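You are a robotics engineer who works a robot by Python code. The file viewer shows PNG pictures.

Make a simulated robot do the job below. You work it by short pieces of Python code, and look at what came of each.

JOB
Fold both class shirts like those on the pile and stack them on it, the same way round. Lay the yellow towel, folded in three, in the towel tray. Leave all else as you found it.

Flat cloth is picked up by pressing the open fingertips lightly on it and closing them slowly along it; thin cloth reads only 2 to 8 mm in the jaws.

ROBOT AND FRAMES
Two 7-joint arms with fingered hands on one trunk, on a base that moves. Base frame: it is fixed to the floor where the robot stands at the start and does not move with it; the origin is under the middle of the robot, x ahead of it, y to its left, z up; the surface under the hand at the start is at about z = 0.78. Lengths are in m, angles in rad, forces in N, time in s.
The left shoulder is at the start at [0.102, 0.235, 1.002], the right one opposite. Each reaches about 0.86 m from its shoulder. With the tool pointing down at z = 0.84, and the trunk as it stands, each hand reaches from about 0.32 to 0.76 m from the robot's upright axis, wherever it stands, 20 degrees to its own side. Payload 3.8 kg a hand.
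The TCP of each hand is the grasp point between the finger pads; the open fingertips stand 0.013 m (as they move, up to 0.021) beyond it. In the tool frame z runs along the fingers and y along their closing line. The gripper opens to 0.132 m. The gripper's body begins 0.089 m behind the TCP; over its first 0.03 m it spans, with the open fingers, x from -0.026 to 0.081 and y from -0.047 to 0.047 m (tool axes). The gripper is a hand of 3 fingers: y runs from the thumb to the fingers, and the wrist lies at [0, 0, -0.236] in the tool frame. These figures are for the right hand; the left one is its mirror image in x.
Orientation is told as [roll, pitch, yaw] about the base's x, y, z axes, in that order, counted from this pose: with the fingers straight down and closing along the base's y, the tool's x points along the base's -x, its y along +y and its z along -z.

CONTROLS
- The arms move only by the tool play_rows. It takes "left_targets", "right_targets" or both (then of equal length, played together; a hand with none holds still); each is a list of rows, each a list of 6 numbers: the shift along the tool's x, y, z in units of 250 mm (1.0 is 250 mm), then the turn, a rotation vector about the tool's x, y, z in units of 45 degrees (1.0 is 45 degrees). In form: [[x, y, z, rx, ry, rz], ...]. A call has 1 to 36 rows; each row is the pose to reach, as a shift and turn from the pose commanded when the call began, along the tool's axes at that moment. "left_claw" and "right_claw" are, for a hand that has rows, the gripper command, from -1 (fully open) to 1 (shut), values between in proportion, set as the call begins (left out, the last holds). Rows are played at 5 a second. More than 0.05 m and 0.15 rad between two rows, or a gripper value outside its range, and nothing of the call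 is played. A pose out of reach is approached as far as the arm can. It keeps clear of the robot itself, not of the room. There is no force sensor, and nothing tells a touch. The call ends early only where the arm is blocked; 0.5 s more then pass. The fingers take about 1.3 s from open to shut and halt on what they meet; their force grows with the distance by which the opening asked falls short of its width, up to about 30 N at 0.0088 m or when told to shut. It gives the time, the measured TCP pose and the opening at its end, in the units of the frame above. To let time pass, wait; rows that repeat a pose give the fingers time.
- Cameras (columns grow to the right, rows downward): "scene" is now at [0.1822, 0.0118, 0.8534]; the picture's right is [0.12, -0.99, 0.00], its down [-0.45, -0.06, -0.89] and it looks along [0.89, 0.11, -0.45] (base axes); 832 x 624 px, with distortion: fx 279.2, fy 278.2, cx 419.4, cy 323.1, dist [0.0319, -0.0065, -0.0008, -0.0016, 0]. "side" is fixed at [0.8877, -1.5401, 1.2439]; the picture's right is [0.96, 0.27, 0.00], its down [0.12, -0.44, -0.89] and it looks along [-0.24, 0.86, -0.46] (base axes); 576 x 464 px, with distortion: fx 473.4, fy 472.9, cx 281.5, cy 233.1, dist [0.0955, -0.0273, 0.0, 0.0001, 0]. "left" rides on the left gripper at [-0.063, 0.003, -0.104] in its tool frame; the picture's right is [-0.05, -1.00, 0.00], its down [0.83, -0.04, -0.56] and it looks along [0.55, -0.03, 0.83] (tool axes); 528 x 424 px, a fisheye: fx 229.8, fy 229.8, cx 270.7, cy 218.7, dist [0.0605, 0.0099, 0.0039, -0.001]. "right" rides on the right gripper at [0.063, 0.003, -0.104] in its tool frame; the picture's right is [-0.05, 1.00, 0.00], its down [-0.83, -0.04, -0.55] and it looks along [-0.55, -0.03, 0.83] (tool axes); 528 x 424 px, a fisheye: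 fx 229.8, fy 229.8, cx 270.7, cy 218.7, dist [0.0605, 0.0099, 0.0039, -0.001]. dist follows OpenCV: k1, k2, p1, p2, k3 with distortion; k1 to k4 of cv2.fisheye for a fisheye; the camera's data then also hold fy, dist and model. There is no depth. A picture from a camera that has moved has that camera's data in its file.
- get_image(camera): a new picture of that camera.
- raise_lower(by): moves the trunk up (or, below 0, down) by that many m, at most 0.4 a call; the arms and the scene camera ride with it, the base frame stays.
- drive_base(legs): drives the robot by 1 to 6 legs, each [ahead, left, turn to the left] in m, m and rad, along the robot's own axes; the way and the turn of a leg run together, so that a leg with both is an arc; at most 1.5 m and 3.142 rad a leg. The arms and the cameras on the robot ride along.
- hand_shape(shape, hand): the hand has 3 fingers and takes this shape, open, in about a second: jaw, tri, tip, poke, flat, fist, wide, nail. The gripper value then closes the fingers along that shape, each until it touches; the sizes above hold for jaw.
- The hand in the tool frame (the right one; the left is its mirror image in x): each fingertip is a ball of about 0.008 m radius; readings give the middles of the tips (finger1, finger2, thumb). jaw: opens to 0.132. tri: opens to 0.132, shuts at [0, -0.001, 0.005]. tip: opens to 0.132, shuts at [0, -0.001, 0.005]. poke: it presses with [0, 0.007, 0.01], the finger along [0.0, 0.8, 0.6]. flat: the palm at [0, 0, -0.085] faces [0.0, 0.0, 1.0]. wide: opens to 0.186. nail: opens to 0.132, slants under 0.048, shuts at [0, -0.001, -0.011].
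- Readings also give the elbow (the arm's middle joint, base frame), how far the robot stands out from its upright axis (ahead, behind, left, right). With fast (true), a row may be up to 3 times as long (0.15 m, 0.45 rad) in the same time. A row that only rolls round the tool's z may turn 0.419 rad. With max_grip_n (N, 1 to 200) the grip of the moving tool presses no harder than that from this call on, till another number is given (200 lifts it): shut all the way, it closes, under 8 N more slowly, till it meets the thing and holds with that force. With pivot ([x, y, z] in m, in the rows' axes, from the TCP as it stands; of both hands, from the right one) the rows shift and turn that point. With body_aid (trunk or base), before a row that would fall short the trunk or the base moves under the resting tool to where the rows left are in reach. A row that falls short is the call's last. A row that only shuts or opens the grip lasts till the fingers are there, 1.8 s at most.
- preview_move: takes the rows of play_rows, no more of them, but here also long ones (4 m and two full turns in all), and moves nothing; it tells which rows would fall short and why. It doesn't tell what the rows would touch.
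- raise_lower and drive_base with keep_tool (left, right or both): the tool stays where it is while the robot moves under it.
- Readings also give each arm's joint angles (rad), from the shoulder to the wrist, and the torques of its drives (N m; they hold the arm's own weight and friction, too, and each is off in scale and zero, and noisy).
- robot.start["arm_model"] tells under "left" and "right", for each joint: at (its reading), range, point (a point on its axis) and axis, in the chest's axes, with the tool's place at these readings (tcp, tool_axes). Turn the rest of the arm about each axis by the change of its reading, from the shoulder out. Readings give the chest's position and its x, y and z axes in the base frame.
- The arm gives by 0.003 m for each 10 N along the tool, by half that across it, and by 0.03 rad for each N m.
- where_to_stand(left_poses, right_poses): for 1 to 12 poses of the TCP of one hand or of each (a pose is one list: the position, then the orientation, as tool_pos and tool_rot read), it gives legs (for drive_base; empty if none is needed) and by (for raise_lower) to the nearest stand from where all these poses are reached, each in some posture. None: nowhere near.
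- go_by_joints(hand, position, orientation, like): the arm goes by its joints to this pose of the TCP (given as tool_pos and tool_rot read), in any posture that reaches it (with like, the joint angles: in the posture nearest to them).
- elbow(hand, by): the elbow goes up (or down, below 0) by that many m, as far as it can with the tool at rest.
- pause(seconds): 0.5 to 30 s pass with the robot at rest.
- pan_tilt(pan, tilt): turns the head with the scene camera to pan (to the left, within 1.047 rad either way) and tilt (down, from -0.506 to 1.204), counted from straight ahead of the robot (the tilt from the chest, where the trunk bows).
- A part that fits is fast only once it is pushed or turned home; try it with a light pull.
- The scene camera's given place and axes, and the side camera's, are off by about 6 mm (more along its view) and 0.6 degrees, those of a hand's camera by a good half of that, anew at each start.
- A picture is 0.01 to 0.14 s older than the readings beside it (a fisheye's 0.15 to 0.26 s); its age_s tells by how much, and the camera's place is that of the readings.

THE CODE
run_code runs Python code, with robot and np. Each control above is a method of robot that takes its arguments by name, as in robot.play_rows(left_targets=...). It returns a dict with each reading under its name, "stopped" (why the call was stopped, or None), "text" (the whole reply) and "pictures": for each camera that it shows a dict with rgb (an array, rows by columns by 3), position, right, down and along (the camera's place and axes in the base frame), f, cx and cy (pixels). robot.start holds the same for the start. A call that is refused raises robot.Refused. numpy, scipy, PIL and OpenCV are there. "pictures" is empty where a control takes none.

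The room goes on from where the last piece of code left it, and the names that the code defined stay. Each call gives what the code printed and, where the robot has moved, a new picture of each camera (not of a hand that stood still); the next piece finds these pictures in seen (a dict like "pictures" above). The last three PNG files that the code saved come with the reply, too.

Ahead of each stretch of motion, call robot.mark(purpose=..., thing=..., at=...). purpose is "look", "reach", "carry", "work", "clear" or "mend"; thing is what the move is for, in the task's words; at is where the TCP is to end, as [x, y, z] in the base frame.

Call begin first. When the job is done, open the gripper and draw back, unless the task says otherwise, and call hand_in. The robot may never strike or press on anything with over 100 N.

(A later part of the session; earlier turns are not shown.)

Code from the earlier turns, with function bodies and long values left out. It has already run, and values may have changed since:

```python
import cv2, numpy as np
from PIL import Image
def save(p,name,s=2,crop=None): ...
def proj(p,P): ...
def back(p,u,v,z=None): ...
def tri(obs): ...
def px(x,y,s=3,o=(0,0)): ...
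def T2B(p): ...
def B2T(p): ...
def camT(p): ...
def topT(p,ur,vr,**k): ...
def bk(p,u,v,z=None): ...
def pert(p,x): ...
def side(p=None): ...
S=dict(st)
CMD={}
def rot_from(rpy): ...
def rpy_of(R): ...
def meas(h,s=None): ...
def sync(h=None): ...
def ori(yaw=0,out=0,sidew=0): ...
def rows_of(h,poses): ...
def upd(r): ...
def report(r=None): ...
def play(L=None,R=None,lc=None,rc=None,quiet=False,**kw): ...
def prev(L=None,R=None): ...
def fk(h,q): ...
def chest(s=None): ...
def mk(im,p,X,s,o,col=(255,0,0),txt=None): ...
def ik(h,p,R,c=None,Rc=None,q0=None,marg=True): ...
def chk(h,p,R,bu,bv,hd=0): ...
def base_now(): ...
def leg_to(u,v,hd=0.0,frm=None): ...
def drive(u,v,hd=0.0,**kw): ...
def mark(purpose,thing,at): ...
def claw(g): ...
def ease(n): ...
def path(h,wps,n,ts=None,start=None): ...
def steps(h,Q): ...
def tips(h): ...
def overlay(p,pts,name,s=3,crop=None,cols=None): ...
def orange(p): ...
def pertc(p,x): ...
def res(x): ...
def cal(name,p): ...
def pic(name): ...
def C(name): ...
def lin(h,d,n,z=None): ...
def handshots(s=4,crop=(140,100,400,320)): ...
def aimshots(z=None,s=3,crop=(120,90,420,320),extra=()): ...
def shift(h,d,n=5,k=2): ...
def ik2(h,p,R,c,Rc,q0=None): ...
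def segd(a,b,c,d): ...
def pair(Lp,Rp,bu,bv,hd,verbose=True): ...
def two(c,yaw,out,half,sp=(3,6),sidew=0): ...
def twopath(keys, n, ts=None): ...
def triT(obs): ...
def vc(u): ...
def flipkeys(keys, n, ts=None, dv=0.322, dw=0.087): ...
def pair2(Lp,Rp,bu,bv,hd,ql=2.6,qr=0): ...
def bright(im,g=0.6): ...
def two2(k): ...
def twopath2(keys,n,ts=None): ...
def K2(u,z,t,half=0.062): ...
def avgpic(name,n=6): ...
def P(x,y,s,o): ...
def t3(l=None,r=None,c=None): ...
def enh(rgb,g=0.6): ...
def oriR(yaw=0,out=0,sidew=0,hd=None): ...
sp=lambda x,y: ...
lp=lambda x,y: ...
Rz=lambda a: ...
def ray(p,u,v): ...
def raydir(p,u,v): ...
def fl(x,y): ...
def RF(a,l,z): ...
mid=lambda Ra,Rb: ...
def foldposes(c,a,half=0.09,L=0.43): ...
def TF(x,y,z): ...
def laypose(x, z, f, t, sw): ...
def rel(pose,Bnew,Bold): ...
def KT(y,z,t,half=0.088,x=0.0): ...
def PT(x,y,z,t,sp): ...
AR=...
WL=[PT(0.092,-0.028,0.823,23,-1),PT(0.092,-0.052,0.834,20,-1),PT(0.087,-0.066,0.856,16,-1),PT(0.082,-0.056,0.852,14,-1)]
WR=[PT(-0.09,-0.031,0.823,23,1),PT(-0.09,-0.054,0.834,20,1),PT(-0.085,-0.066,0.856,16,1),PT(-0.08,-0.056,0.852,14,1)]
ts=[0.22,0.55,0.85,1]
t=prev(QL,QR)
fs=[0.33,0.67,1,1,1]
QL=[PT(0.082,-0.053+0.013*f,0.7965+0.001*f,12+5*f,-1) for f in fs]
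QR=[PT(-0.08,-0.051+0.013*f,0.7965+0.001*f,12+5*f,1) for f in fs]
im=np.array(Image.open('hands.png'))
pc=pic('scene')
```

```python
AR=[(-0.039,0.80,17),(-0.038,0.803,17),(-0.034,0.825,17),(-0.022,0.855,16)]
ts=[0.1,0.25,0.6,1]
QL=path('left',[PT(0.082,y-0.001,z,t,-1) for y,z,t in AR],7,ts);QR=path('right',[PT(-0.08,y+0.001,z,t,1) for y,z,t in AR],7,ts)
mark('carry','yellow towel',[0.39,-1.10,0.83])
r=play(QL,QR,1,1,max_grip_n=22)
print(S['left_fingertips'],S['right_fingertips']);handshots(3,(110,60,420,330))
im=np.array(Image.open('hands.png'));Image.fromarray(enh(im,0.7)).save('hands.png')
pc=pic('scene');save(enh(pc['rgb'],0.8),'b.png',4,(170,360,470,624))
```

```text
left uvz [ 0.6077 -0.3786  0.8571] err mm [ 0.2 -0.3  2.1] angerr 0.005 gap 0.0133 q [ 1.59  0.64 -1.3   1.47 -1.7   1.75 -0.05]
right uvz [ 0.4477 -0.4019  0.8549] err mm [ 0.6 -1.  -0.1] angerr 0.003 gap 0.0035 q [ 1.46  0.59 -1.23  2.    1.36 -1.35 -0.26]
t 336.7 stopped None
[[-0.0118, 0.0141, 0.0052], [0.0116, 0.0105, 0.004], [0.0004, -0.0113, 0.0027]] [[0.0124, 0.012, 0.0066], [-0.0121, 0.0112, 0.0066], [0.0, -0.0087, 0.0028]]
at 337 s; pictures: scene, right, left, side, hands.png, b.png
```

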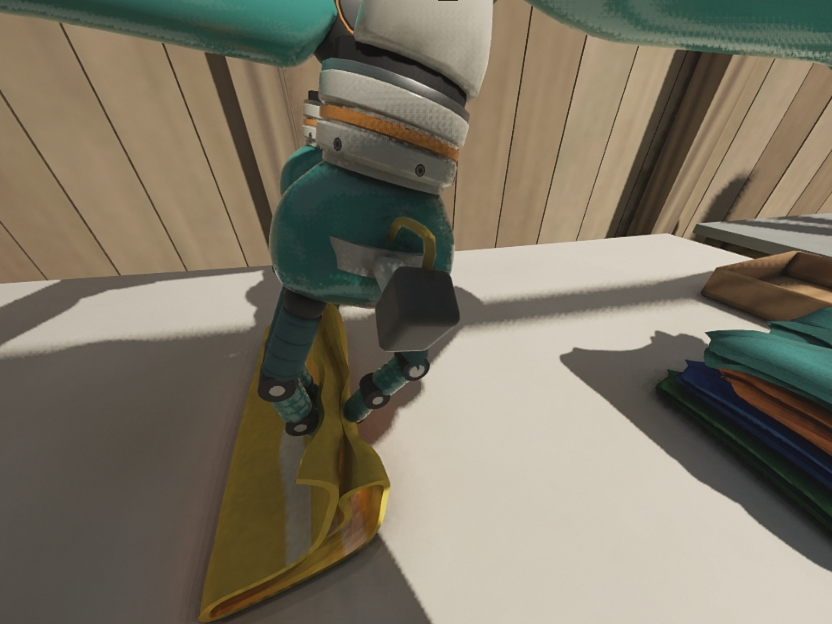

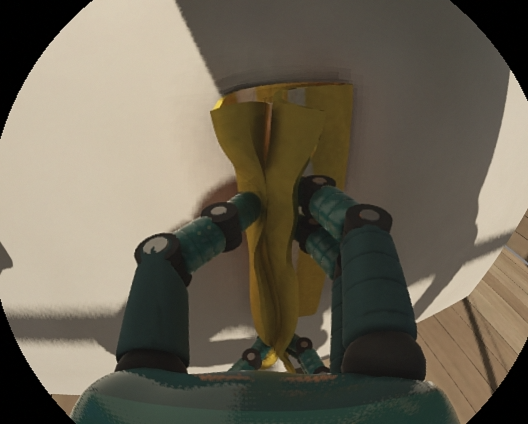

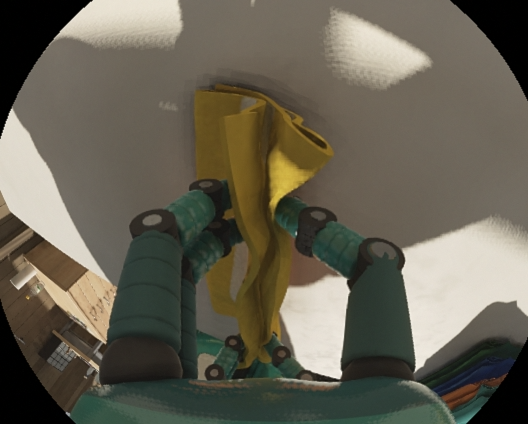

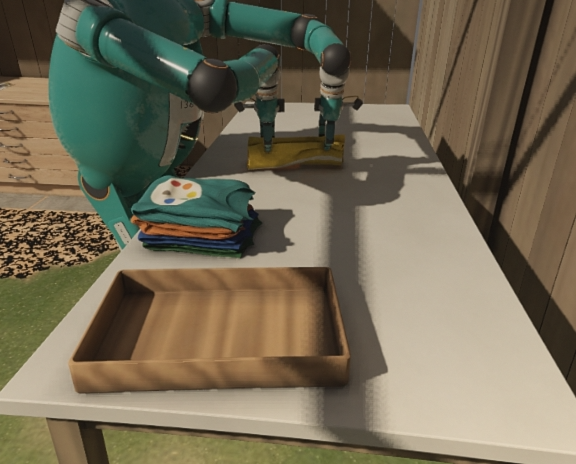

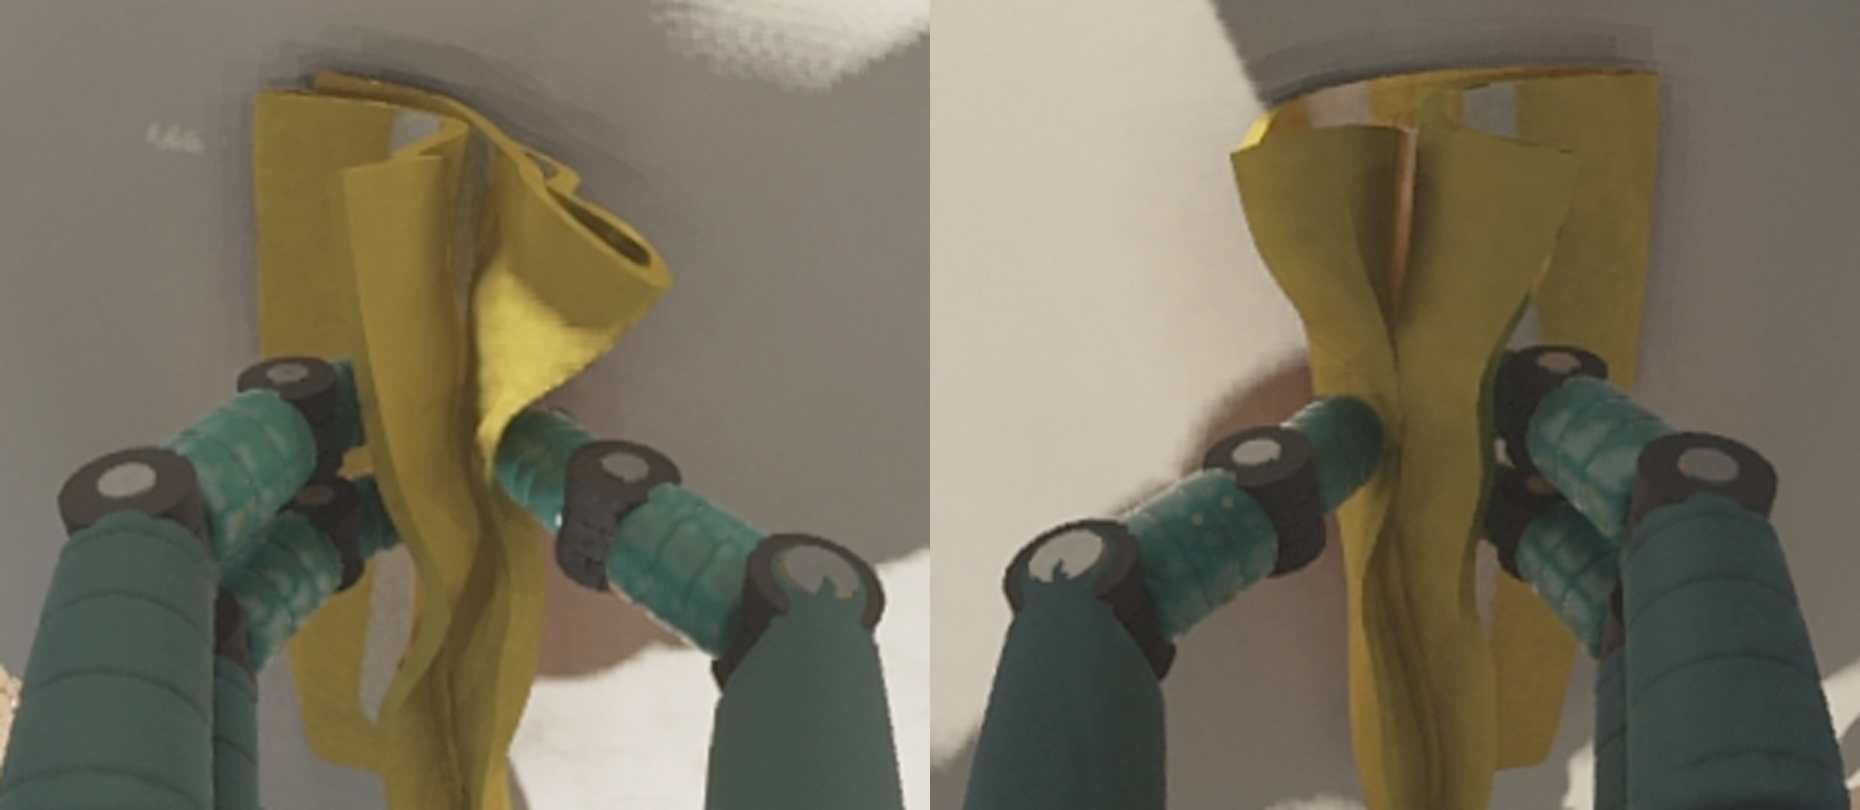

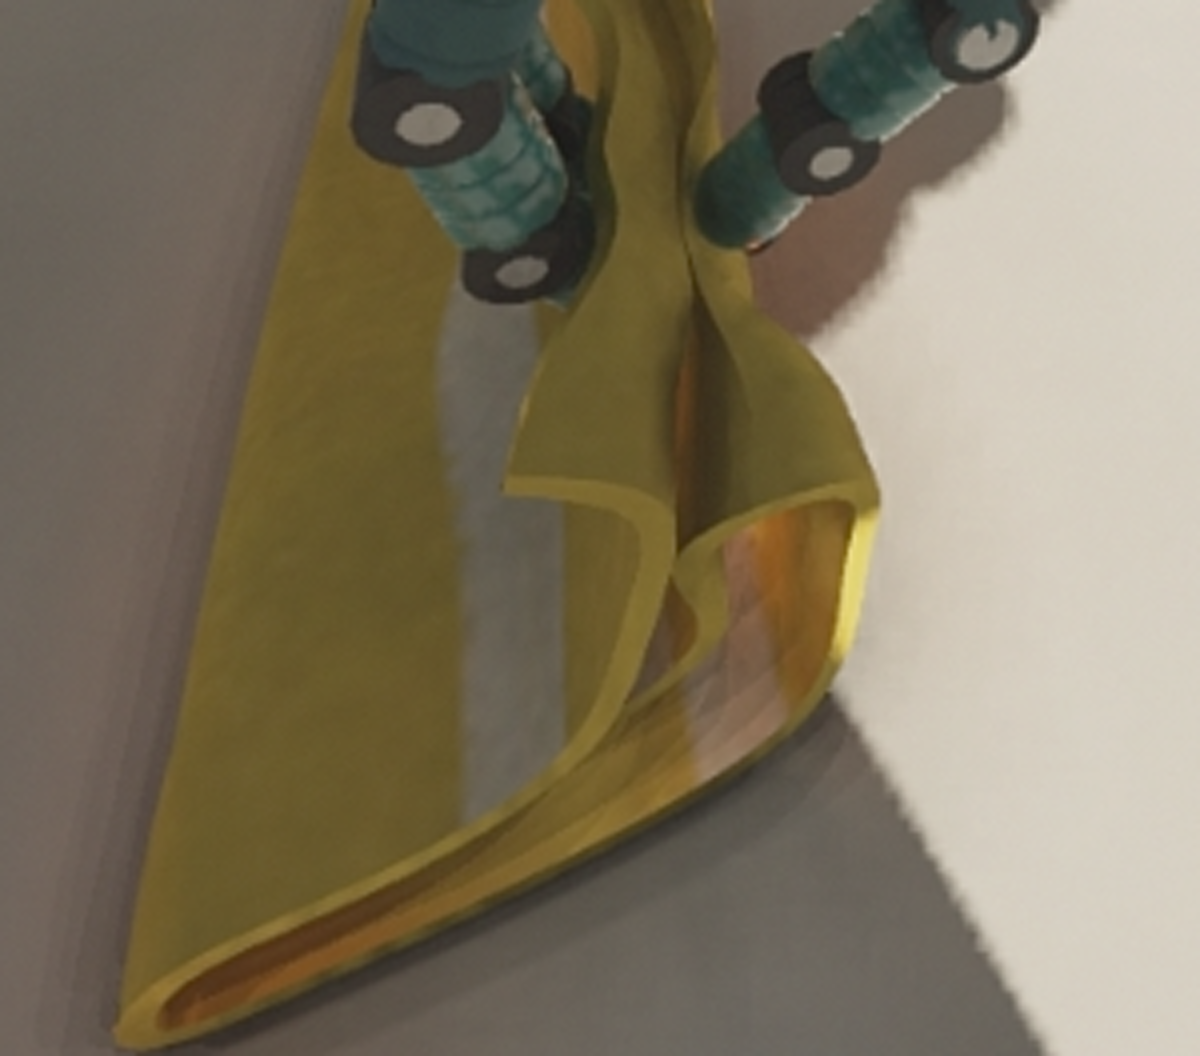

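```python
ps=avgpic('side',3);pc=pic('scene');o4=(60,250)
sp=lambda x,y:P(x,y,4,o4)
print('bottom',bk(ps,*sp(62,574),0.779).round(4),bk(ps,*sp(1155,545),0.779).round(4))
for z in (0.825,0.83,0.835):
    print(z,[bk(ps,*sp(*xy),z).round(4)[:2].tolist() for xy in ((34,456),(1162,430),(1080,67),(238,80))])
print('floor',[bk(ps,*sp(*xy),0.785).round(4)[:2].tolist() for xy in ((265,175),(1052,158))])
print('tri',triT([(ps,*sp(1080,67)),(pc,712,268)]))
a=topT(ps,(0.24,0.70),(-1.28,-0.90),res=0.0005,z=0.83,grid=0.02,name='a.png')
save(enh(pc['rgb'],0.8),'b.png',6,(685,235,832,330))
```

```text
bottom [ 0.3189 -1.2478  0.779 ] [ 0.6655 -1.1972  0.779 ]
0.825 [[0.317, -1.2448], [0.6648, -1.1944], [0.6339, -0.976], [0.2871, -1.0285]]
0.83 [[0.3207, -1.2499], [0.6643, -1.2], [0.6338, -0.9843], [0.2912, -1.0361]]
0.835 [[0.3244, -1.2549], [0.6639, -1.2056], [0.6337, -0.9925], [0.2952, -1.0437]]
floor [[0.2968, -1.0382], [0.6242, -0.9867]]
tri (array([ 0.6338, -0.9807,  0.8278]), [[-0.0, -0.0], [-0.0, -0.0]])
at 337 s; pictures: a.png, b.png
```

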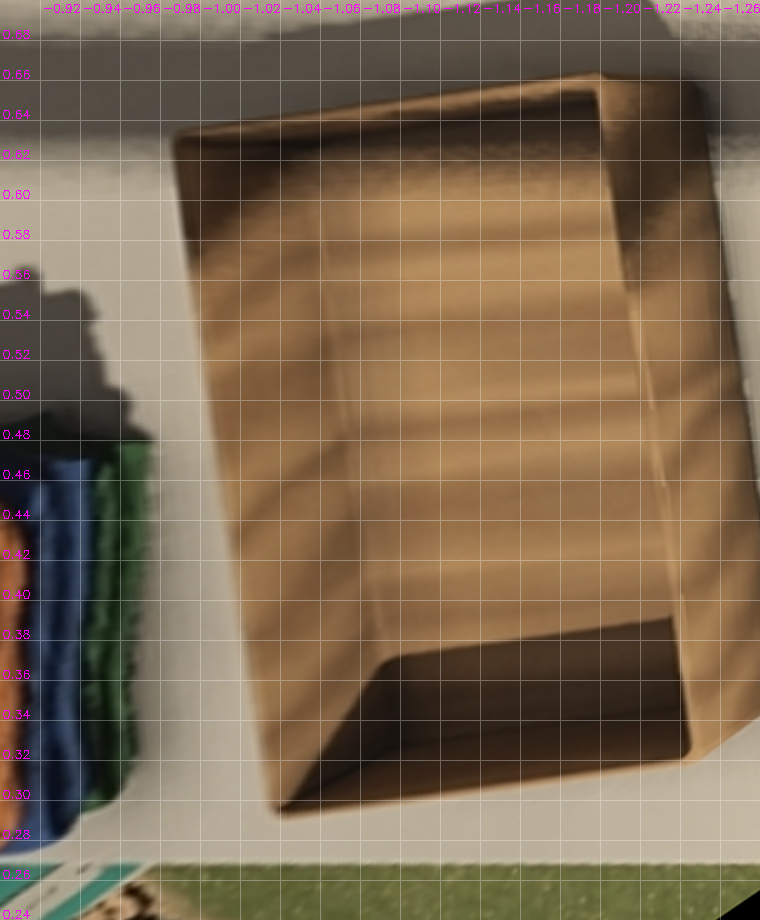

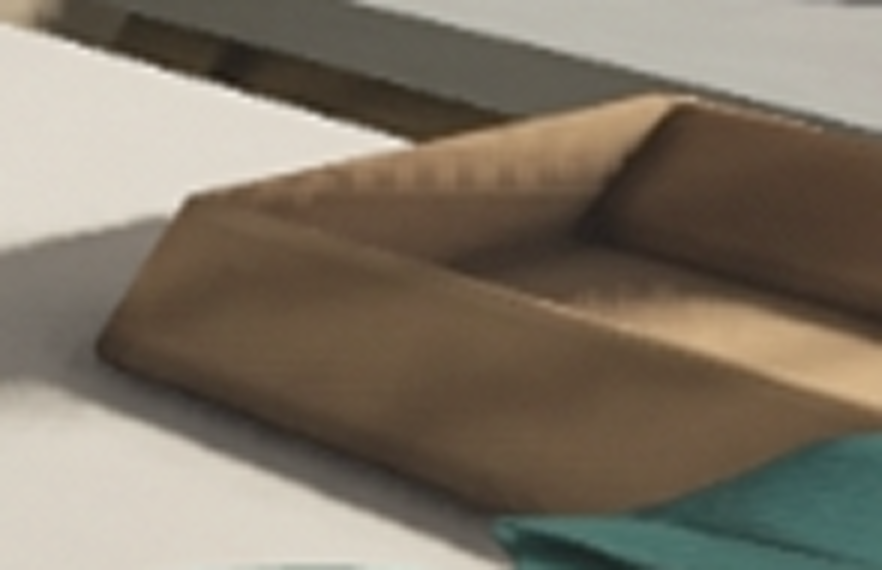

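```python
YC=np.array([0.477,-1.115,0]);YA=8.4
def YF(x,y,z): return YC+Rz(YA)@np.array([x,y,z])
def PY(x,y,z,t,sp): return (YF(x,y,z),Rz(YA)@ori(0,sp,t))
for B in ((0.02,-1.04,-12),(0.03,-1.0,-12),(0.01,-1.06,-8)):
    print(B)
    for y,z,t in ((0.06,1.06,8),(0.06,0.93,8),(-0.04,0.826,10)):
        l_,r_=pair(PY(0.081,y,z,t,-1),PY(-0.081,y,z,t,1),*B);print('     elbows',l_['elbow'].round(2),r_['elbow'].round(2))
print(S['stands out'])
save(enh(pc['rgb'],0.8),'b.png',3,(560,60,832,400))
```

```text
(0.02, -1.04, -12)
   ep 0.000 0.000 marg L j6 0.13 R j6 0.35 arms 0.164 head 0.236
     elbows [ 0.44 -0.81  1.24] [ 0.33 -1.38  1.22]
   ep 0.000 0.000 marg L j6 0.24 R j6 0.57 arms 0.165 head 0.212
     elbows [ 0.45 -0.8   1.15] [ 0.33 -1.39  1.16]
   ep 0.000 0.000 marg L j6 0.43 R j4 0.58 arms 0.158 head 0.237
     elbows [ 0.42 -0.93  1.11] [ 0.27 -1.48  1.09]
(0.03, -1.0, -12)
   ep 0.000 0.000 marg L j6 0.14 R j6 0.30 arms 0.165 head 0.232
     elbows [ 0.45 -0.8   1.24] [ 0.33 -1.38  1.21]
   ep 0.000 0.000 marg L j6 0.26 R j4 0.50 arms 0.165 head 0.208
     elbows [ 0.46 -0.79  1.16] [ 0.32 -1.39  1.15]
   ep 0.000 0.000 marg L j6 0.42 R j4 0.52 arms 0.155 head 0.212
     elbows [ 0.41 -0.94  1.11] [ 0.26 -1.47  1.09]
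(0.01, -1.06, -8)
   ep 0.000 0.000 marg L j6 0.21 R j6 0.31 arms 0.157 head 0.243
     elbows [ 0.41 -0.82  1.26] [ 0.34 -1.38  1.21]
   ep 0.000 0.000 marg L j6 0.28 R j6 0.55 arms 0.161 head 0.220
     elbows [ 0.42 -0.81  1.16] [ 0.34 -1.4   1.16]
   ep 0.000 0.000 marg L j6 0.43 R j4 0.57 arms 0.151 head 0.224
     elbows [ 0.4  -0.95  1.11] [ 0.29 -1.48  1.09]
[0.582, 0.28, 0.374, 0.361]
at 337 s; pictures: b.png
```

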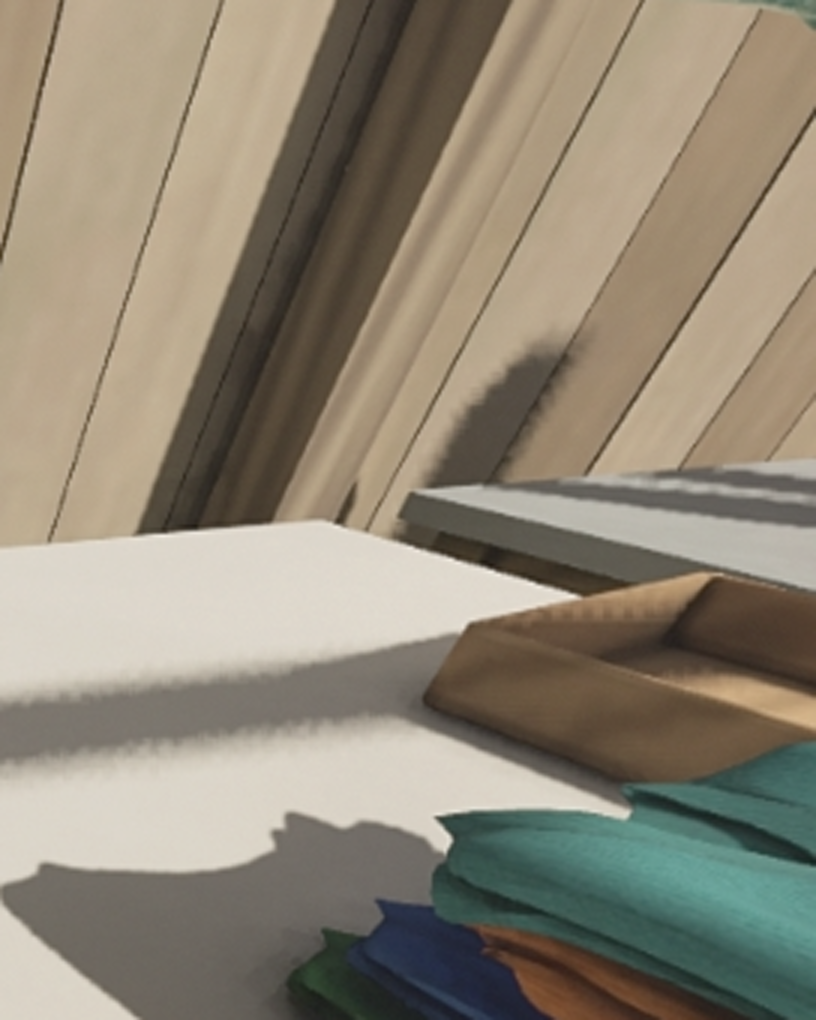

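```python
Bt=(0.015,-1.04,-12)
b=base_now();Bo=(b[0],b[1],np.degrees(b[2]))
EL,ER=rel(PY(0.081,0.055,1.06,5,-1),Bt,Bo),rel(PY(-0.081,0.055,1.06,5,1),Bt,Bo);print(EL[0],ER[0])
QL=path('left',[PT(0.082,0.008,0.905,13,-1),PT(0.085,0.015,0.96,9,-1),EL],12)
QR=path('right',[PT(-0.08,0.01,0.905,13,1),PT(-0.077,0.017,0.96,9,1),ER],12)
t=prev(QL,QR);print(steps('left',QL),[round(float(np.linalg.norm(a[0]-b_[0])),3) for a,b_ in zip(QL,QR)],t[:100])
if t.startswith('every'):
    mark('carry','yellow towel',YF(-0.081,-0.04,0.826))
    r=play(QL,QR)
    ps=pic('side');save(enh(ps['rgb'],0.8),'a.png',6,(220,20,400,190));handshots(3,(110,60,420,330))
```

```text
[ 0.64954344 -0.39466313  1.06      ] [ 0.48925765 -0.41816776  1.06      ]
(np.float64(0.0256), 0.031) [0.162, 0.162, 0.162, 0.162, 0.162, 0.162, 0.162, 0.162, 0.162, 0.162, 0.162, 0.162] every row is in reach
left fingertips at the last pose, as now bent (base frame): [[0.711, -0.268, 1
left uvz [ 0.6472 -0.3935  1.0597] err mm [-2.4  1.1 -0.3] angerr 0.005 gap 0.0122 q [ 1.98  0.79 -1.29  1.35 -1.35  1.79 -0.21]
right uvz [ 0.4892 -0.4183  1.0597] err mm [-0.  -0.1 -0.3] angerr 0.006 gap 0.0035 q [ 1.87  0.56 -0.99  1.78  1.74 -1.76 -0.27]
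t 339.7 stopped None
at 342 s; pictures: scene, right, left, side, a.png, hands.png
```

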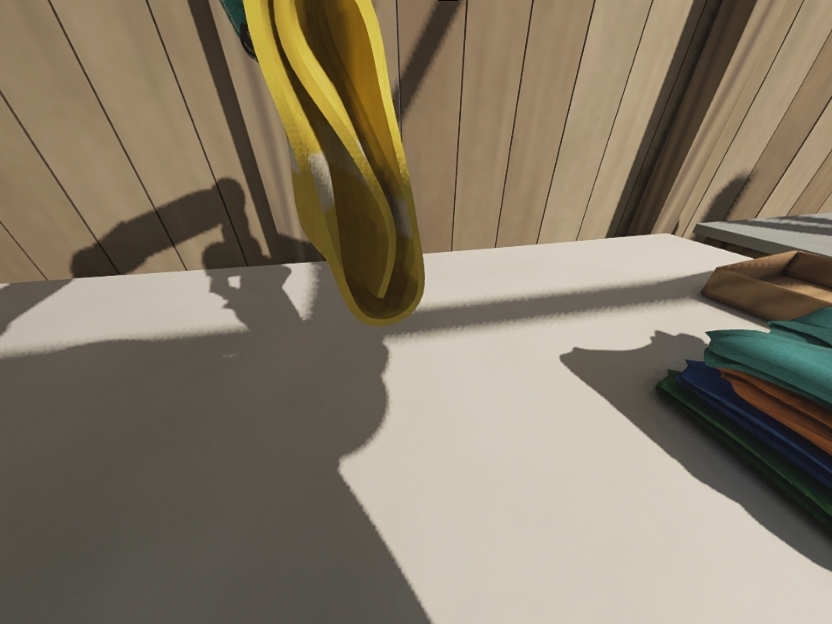

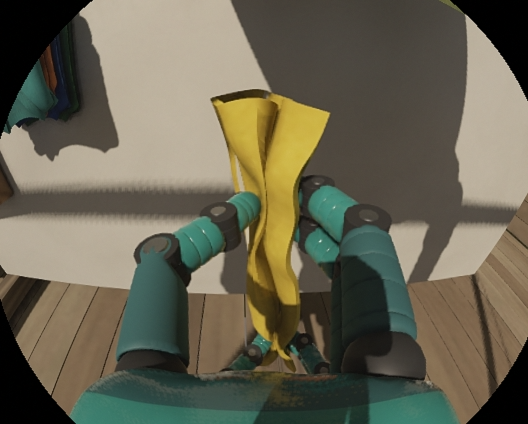

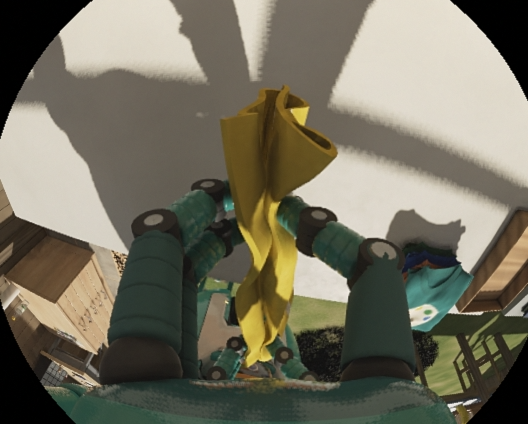

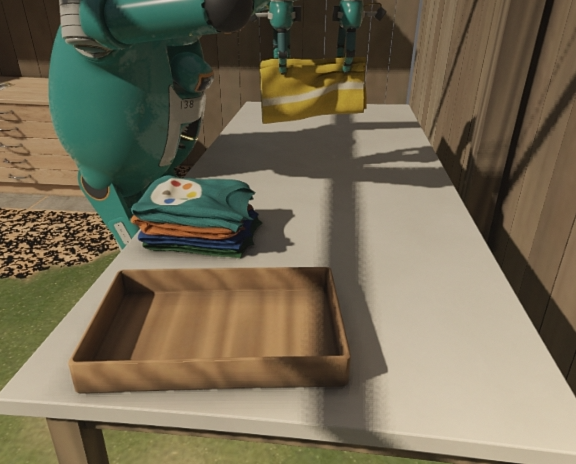

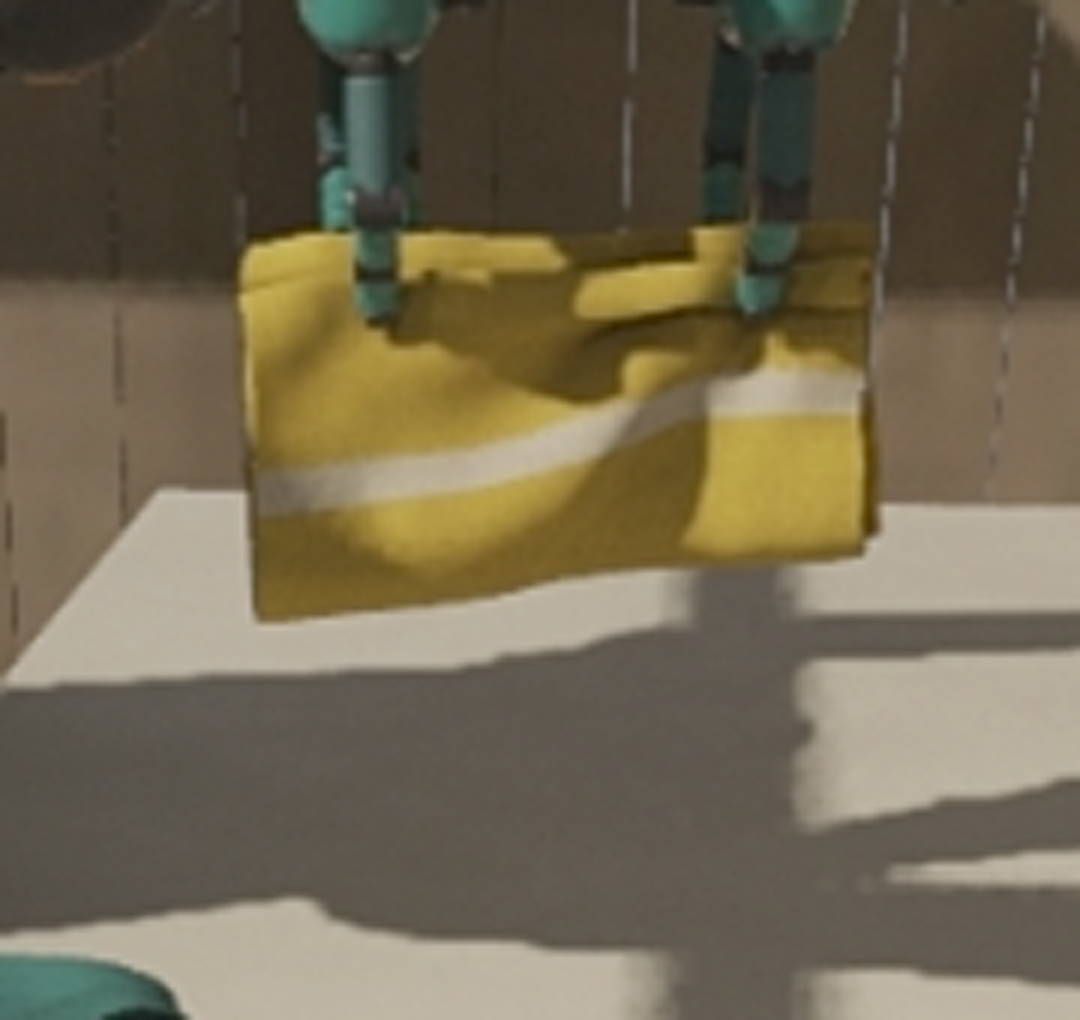

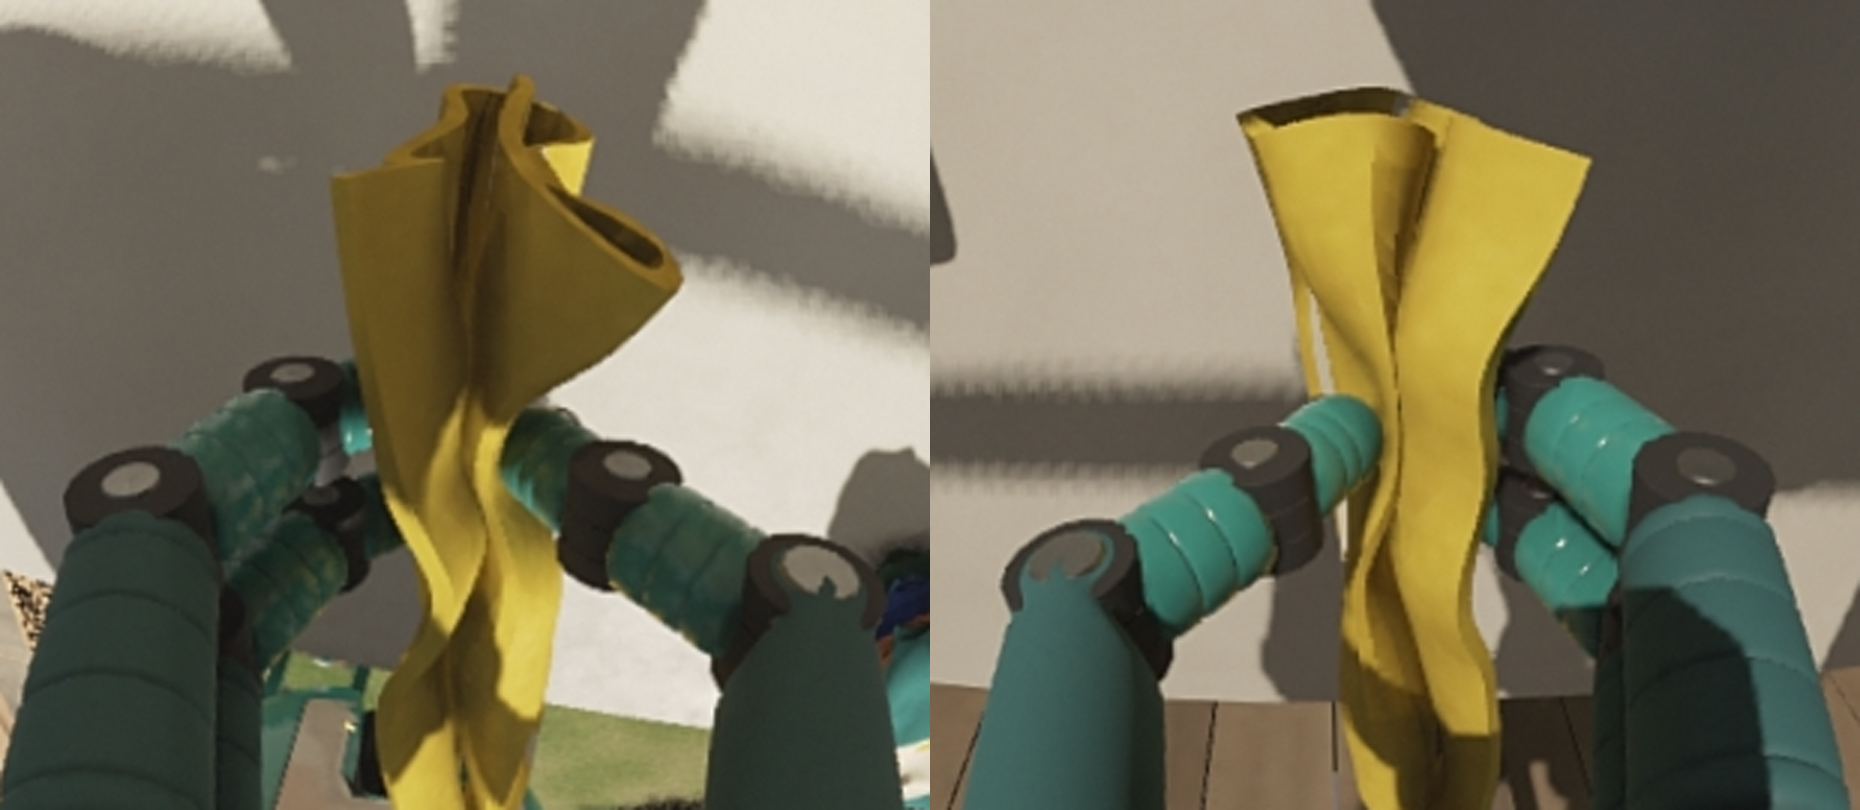

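```python
r=drive(Bt[0],Bt[1],np.radians(Bt[2]));report()
pc=pic('scene');ps=pic('side');pl=pic('left');pr=pic('right')
a=topT(pl,(0.24,0.70),(-1.28,-0.94),res=0.0007,z=0.828,grid=0.02);b=topT(pr,(0.24,0.70),(-1.28,-0.94),res=0.0007,z=0.828,grid=0.02);c=topT(pc,(0.24,0.70),(-1.28,-0.94),res=0.0007,z=0.828,grid=0.02)
Image.fromarray(np.hstack([a,b,c])).save('a.png')
```

```text
base [ 0.0155 -1.0383 -0.1944] stopped None
left uvz [ 0.5522 -1.0383  1.061 ] err mm [0. 0. 0.] angerr 0.0 gap 0.0122 q [ 1.98  0.79 -1.29  1.35 -1.35  1.79 -0.21]
right uvz [ 0.3957 -1.0662  1.06  ] err mm [0. 0. 0.] angerr 0.0 gap 0.0035 q [ 1.87  0.56 -0.99  1.78  1.74 -1.76 -0.27]
t 348.1 stopped None
at 348 s; pictures: scene, right, left, side, a.png
```

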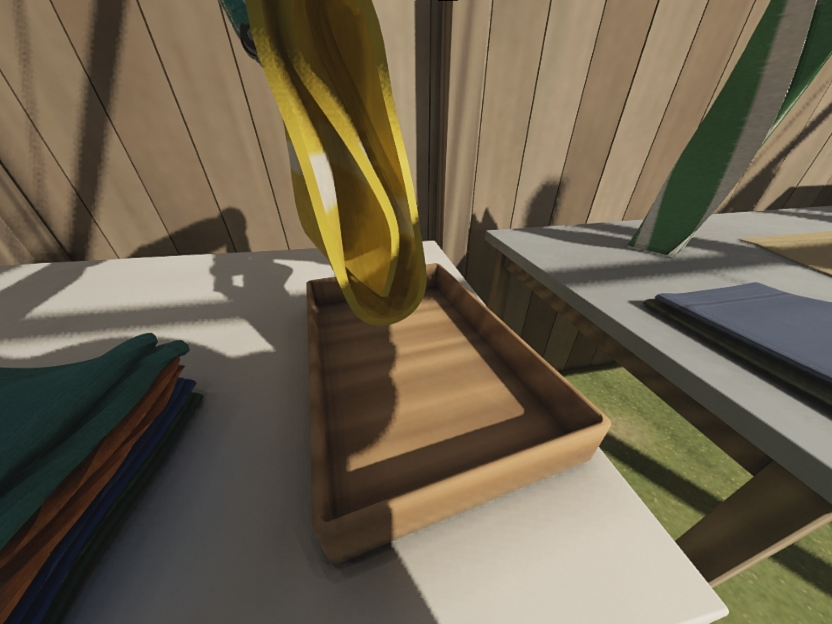

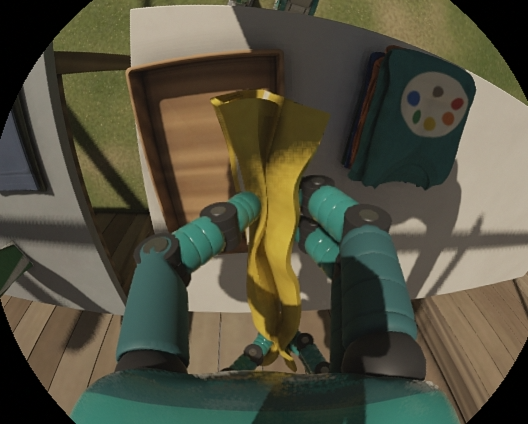

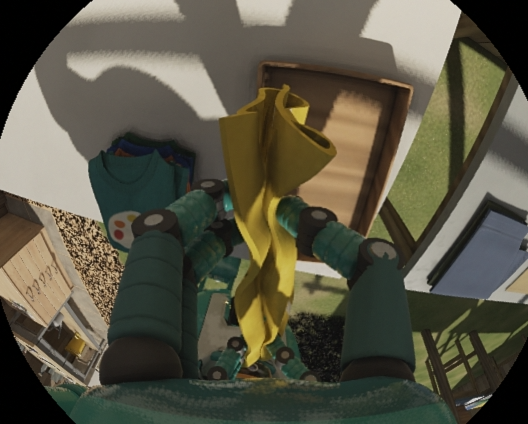

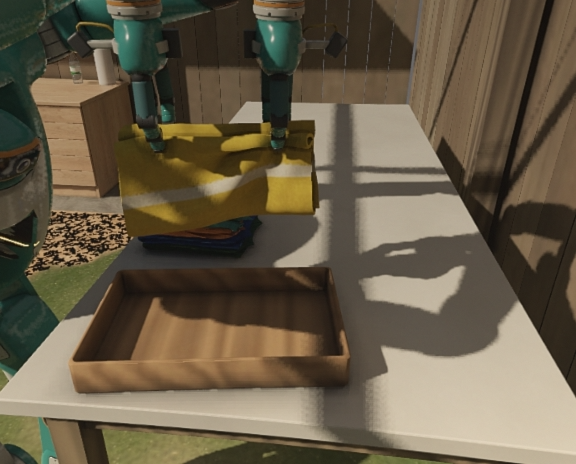

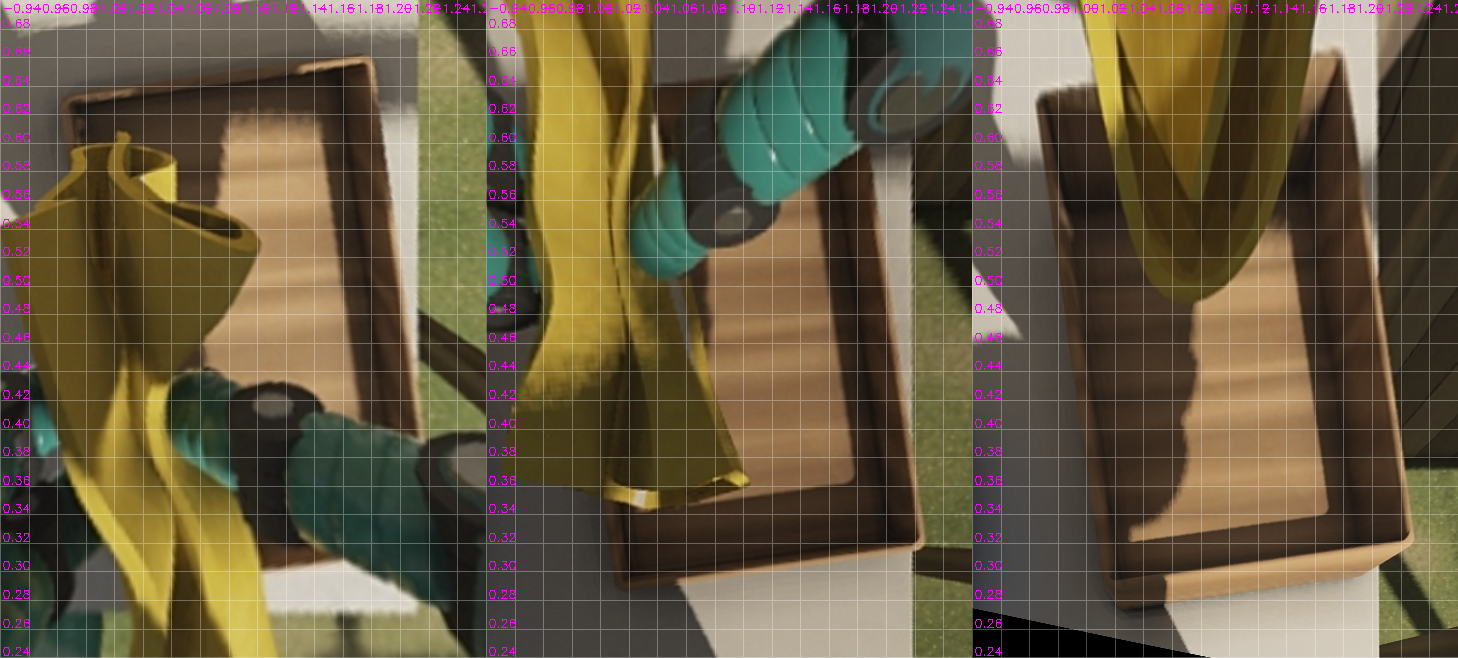

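```python
toY=lambda X:(Rz(YA).T@(np.array(X)-YC)).round(4)
X,er=triT([(pc,381,325),(ps,131.5,237.5)]);print(toY(X),er)
for xy in ((315,213),(268,213),(319,208)):
    o,d=raydir(ps,*xy);oy=toY(o);dy=Rz(YA).T@d
    print(xy,[(oy+dy*(y-oy[1])/dy[1]).round(3).tolist() for y in (0.04,0.055,0.07)])
print(toY(CMD['left'][0]),toY(CMD['right'][0]))
save(enh(ps['rgb'],0.8),'a.png',5,(100,100,340,260))
```

```text
[-0.125   0.0502  0.9212] [[3.6, 3.8], [1.2, -1.7]]
(315, 213) [[0.138, 0.04, 0.96], [0.14, 0.055, 0.953], [0.142, 0.07, 0.946]]
(268, 213) [[0.071, 0.04, 0.961], [0.071, 0.055, 0.954], [0.071, 0.07, 0.947]]
(319, 208) [[0.144, 0.04, 0.968], [0.145, 0.055, 0.961], [0.147, 0.07, 0.954]]
[0.0856 0.0649 1.061 ] [-0.0733  0.0602  1.06  ]
at 348 s; pictures: a.png
```

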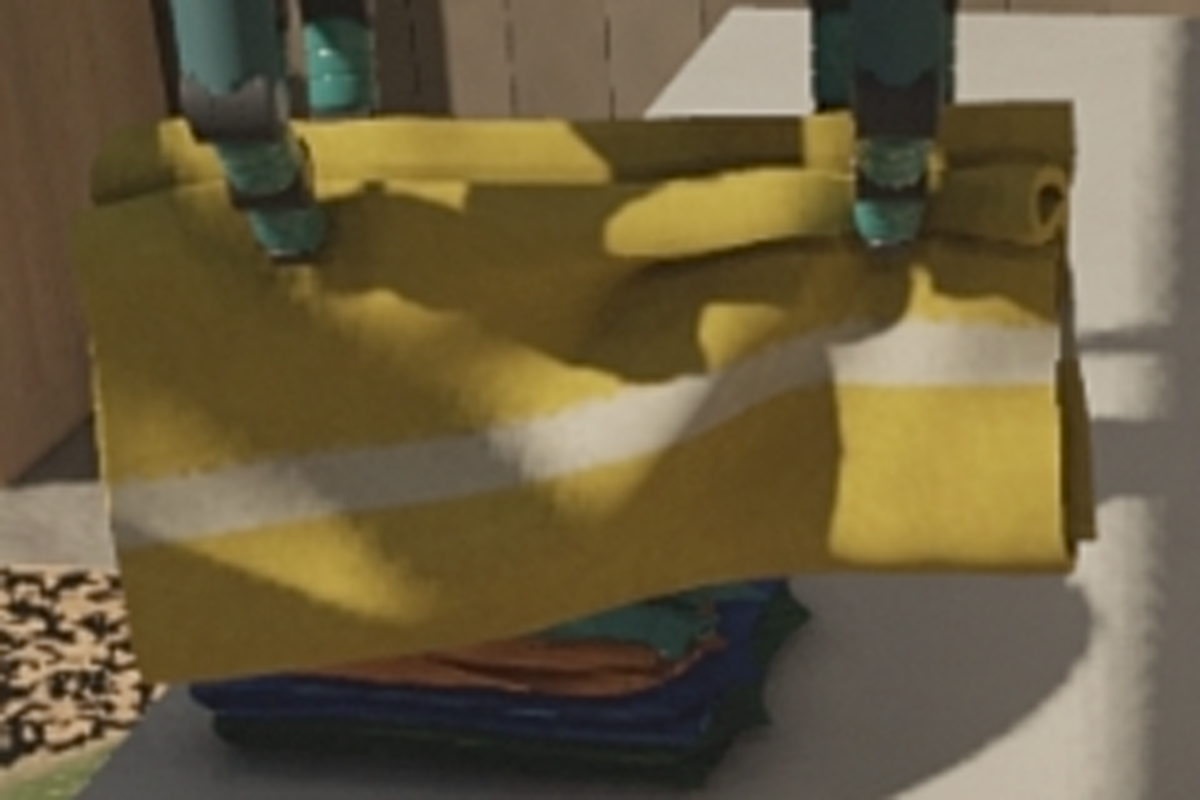

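```python
AN=[(0.072,0.99,6),(0.076,0.937,8),(0.068,0.918,10),(0.035,0.895,12),(-0.01,0.862,12),(-0.035,0.838,11),(-0.042,0.828,10)]
AF=[(0.072,0.978,6),(0.075,0.913,8),(0.068,0.893,10),(0.04,0.875,12),(0.003,0.852,12),(-0.02,0.835,11),(-0.028,0.826,10)]
ts=[0.22,0.42,0.52,0.66,0.82,0.94,1]
QL=path('left',[PY(0.079,y,z,t,-1) for y,z,t in AF],19,ts);QR=path('right',[PY(-0.081,y,z,t,1) for y,z,t in AN],19,ts)
t=prev(QL,QR);print(steps('left',QL),[round(float(np.linalg.norm(a[0]-b_[0])),3) for a,b_ in zip(QL,QR)],t[:100])
if t.startswith('every'):
    mark('carry','yellow towel',QR[-1][0])
    r=play(QL,QR)
    pl=pic('left');pr=pic('right');ps=pic('side');pc=pic('scene')
    a=topT(pl,(0.26,0.68),(-1.26,-0.96),res=0.0005,z=0.797,grid=0.02);b=topT(pr,(0.26,0.68),(-1.26,-0.96),res=0.0005,z=0.797,grid=0.02)
    Image.fromarray(enh(np.hstack([a,b]),0.7)).save('a.png');save(enh(ps['rgb'],0.8),'b.png',4,(60,220,370,400))
```

```text
(np.float64(0.0225), 0.023) [0.159, 0.159, 0.16, 0.16, 0.16, 0.161, 0.161, 0.162, 0.162, 0.162, 0.162, 0.161, 0.161, 0.161, 0.161, 0.161, 0.161, 0.161, 0.161] every row is in reach
left fingertips at the last pose, as now bent (base frame): [[0.741, -1.01, 0.
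left uvz [ 0.5587 -1.131   0.825 ] err mm [-0.6  0.2 -1. ] angerr 0.004 gap 0.0121 q [ 1.72  0.3  -1.46  0.87 -1.59  1.53 -0.29]
right uvz [ 0.4021 -1.1679  0.8288] err mm [-0.9  0.5  0.8] angerr 0.003 gap 0.0035 q [ 1.38  0.8  -1.19  1.92  1.37 -1.39 -0.54]
t 352.6 stopped None
at 353 s; pictures: scene, right, left, side, a.png, b.png
```

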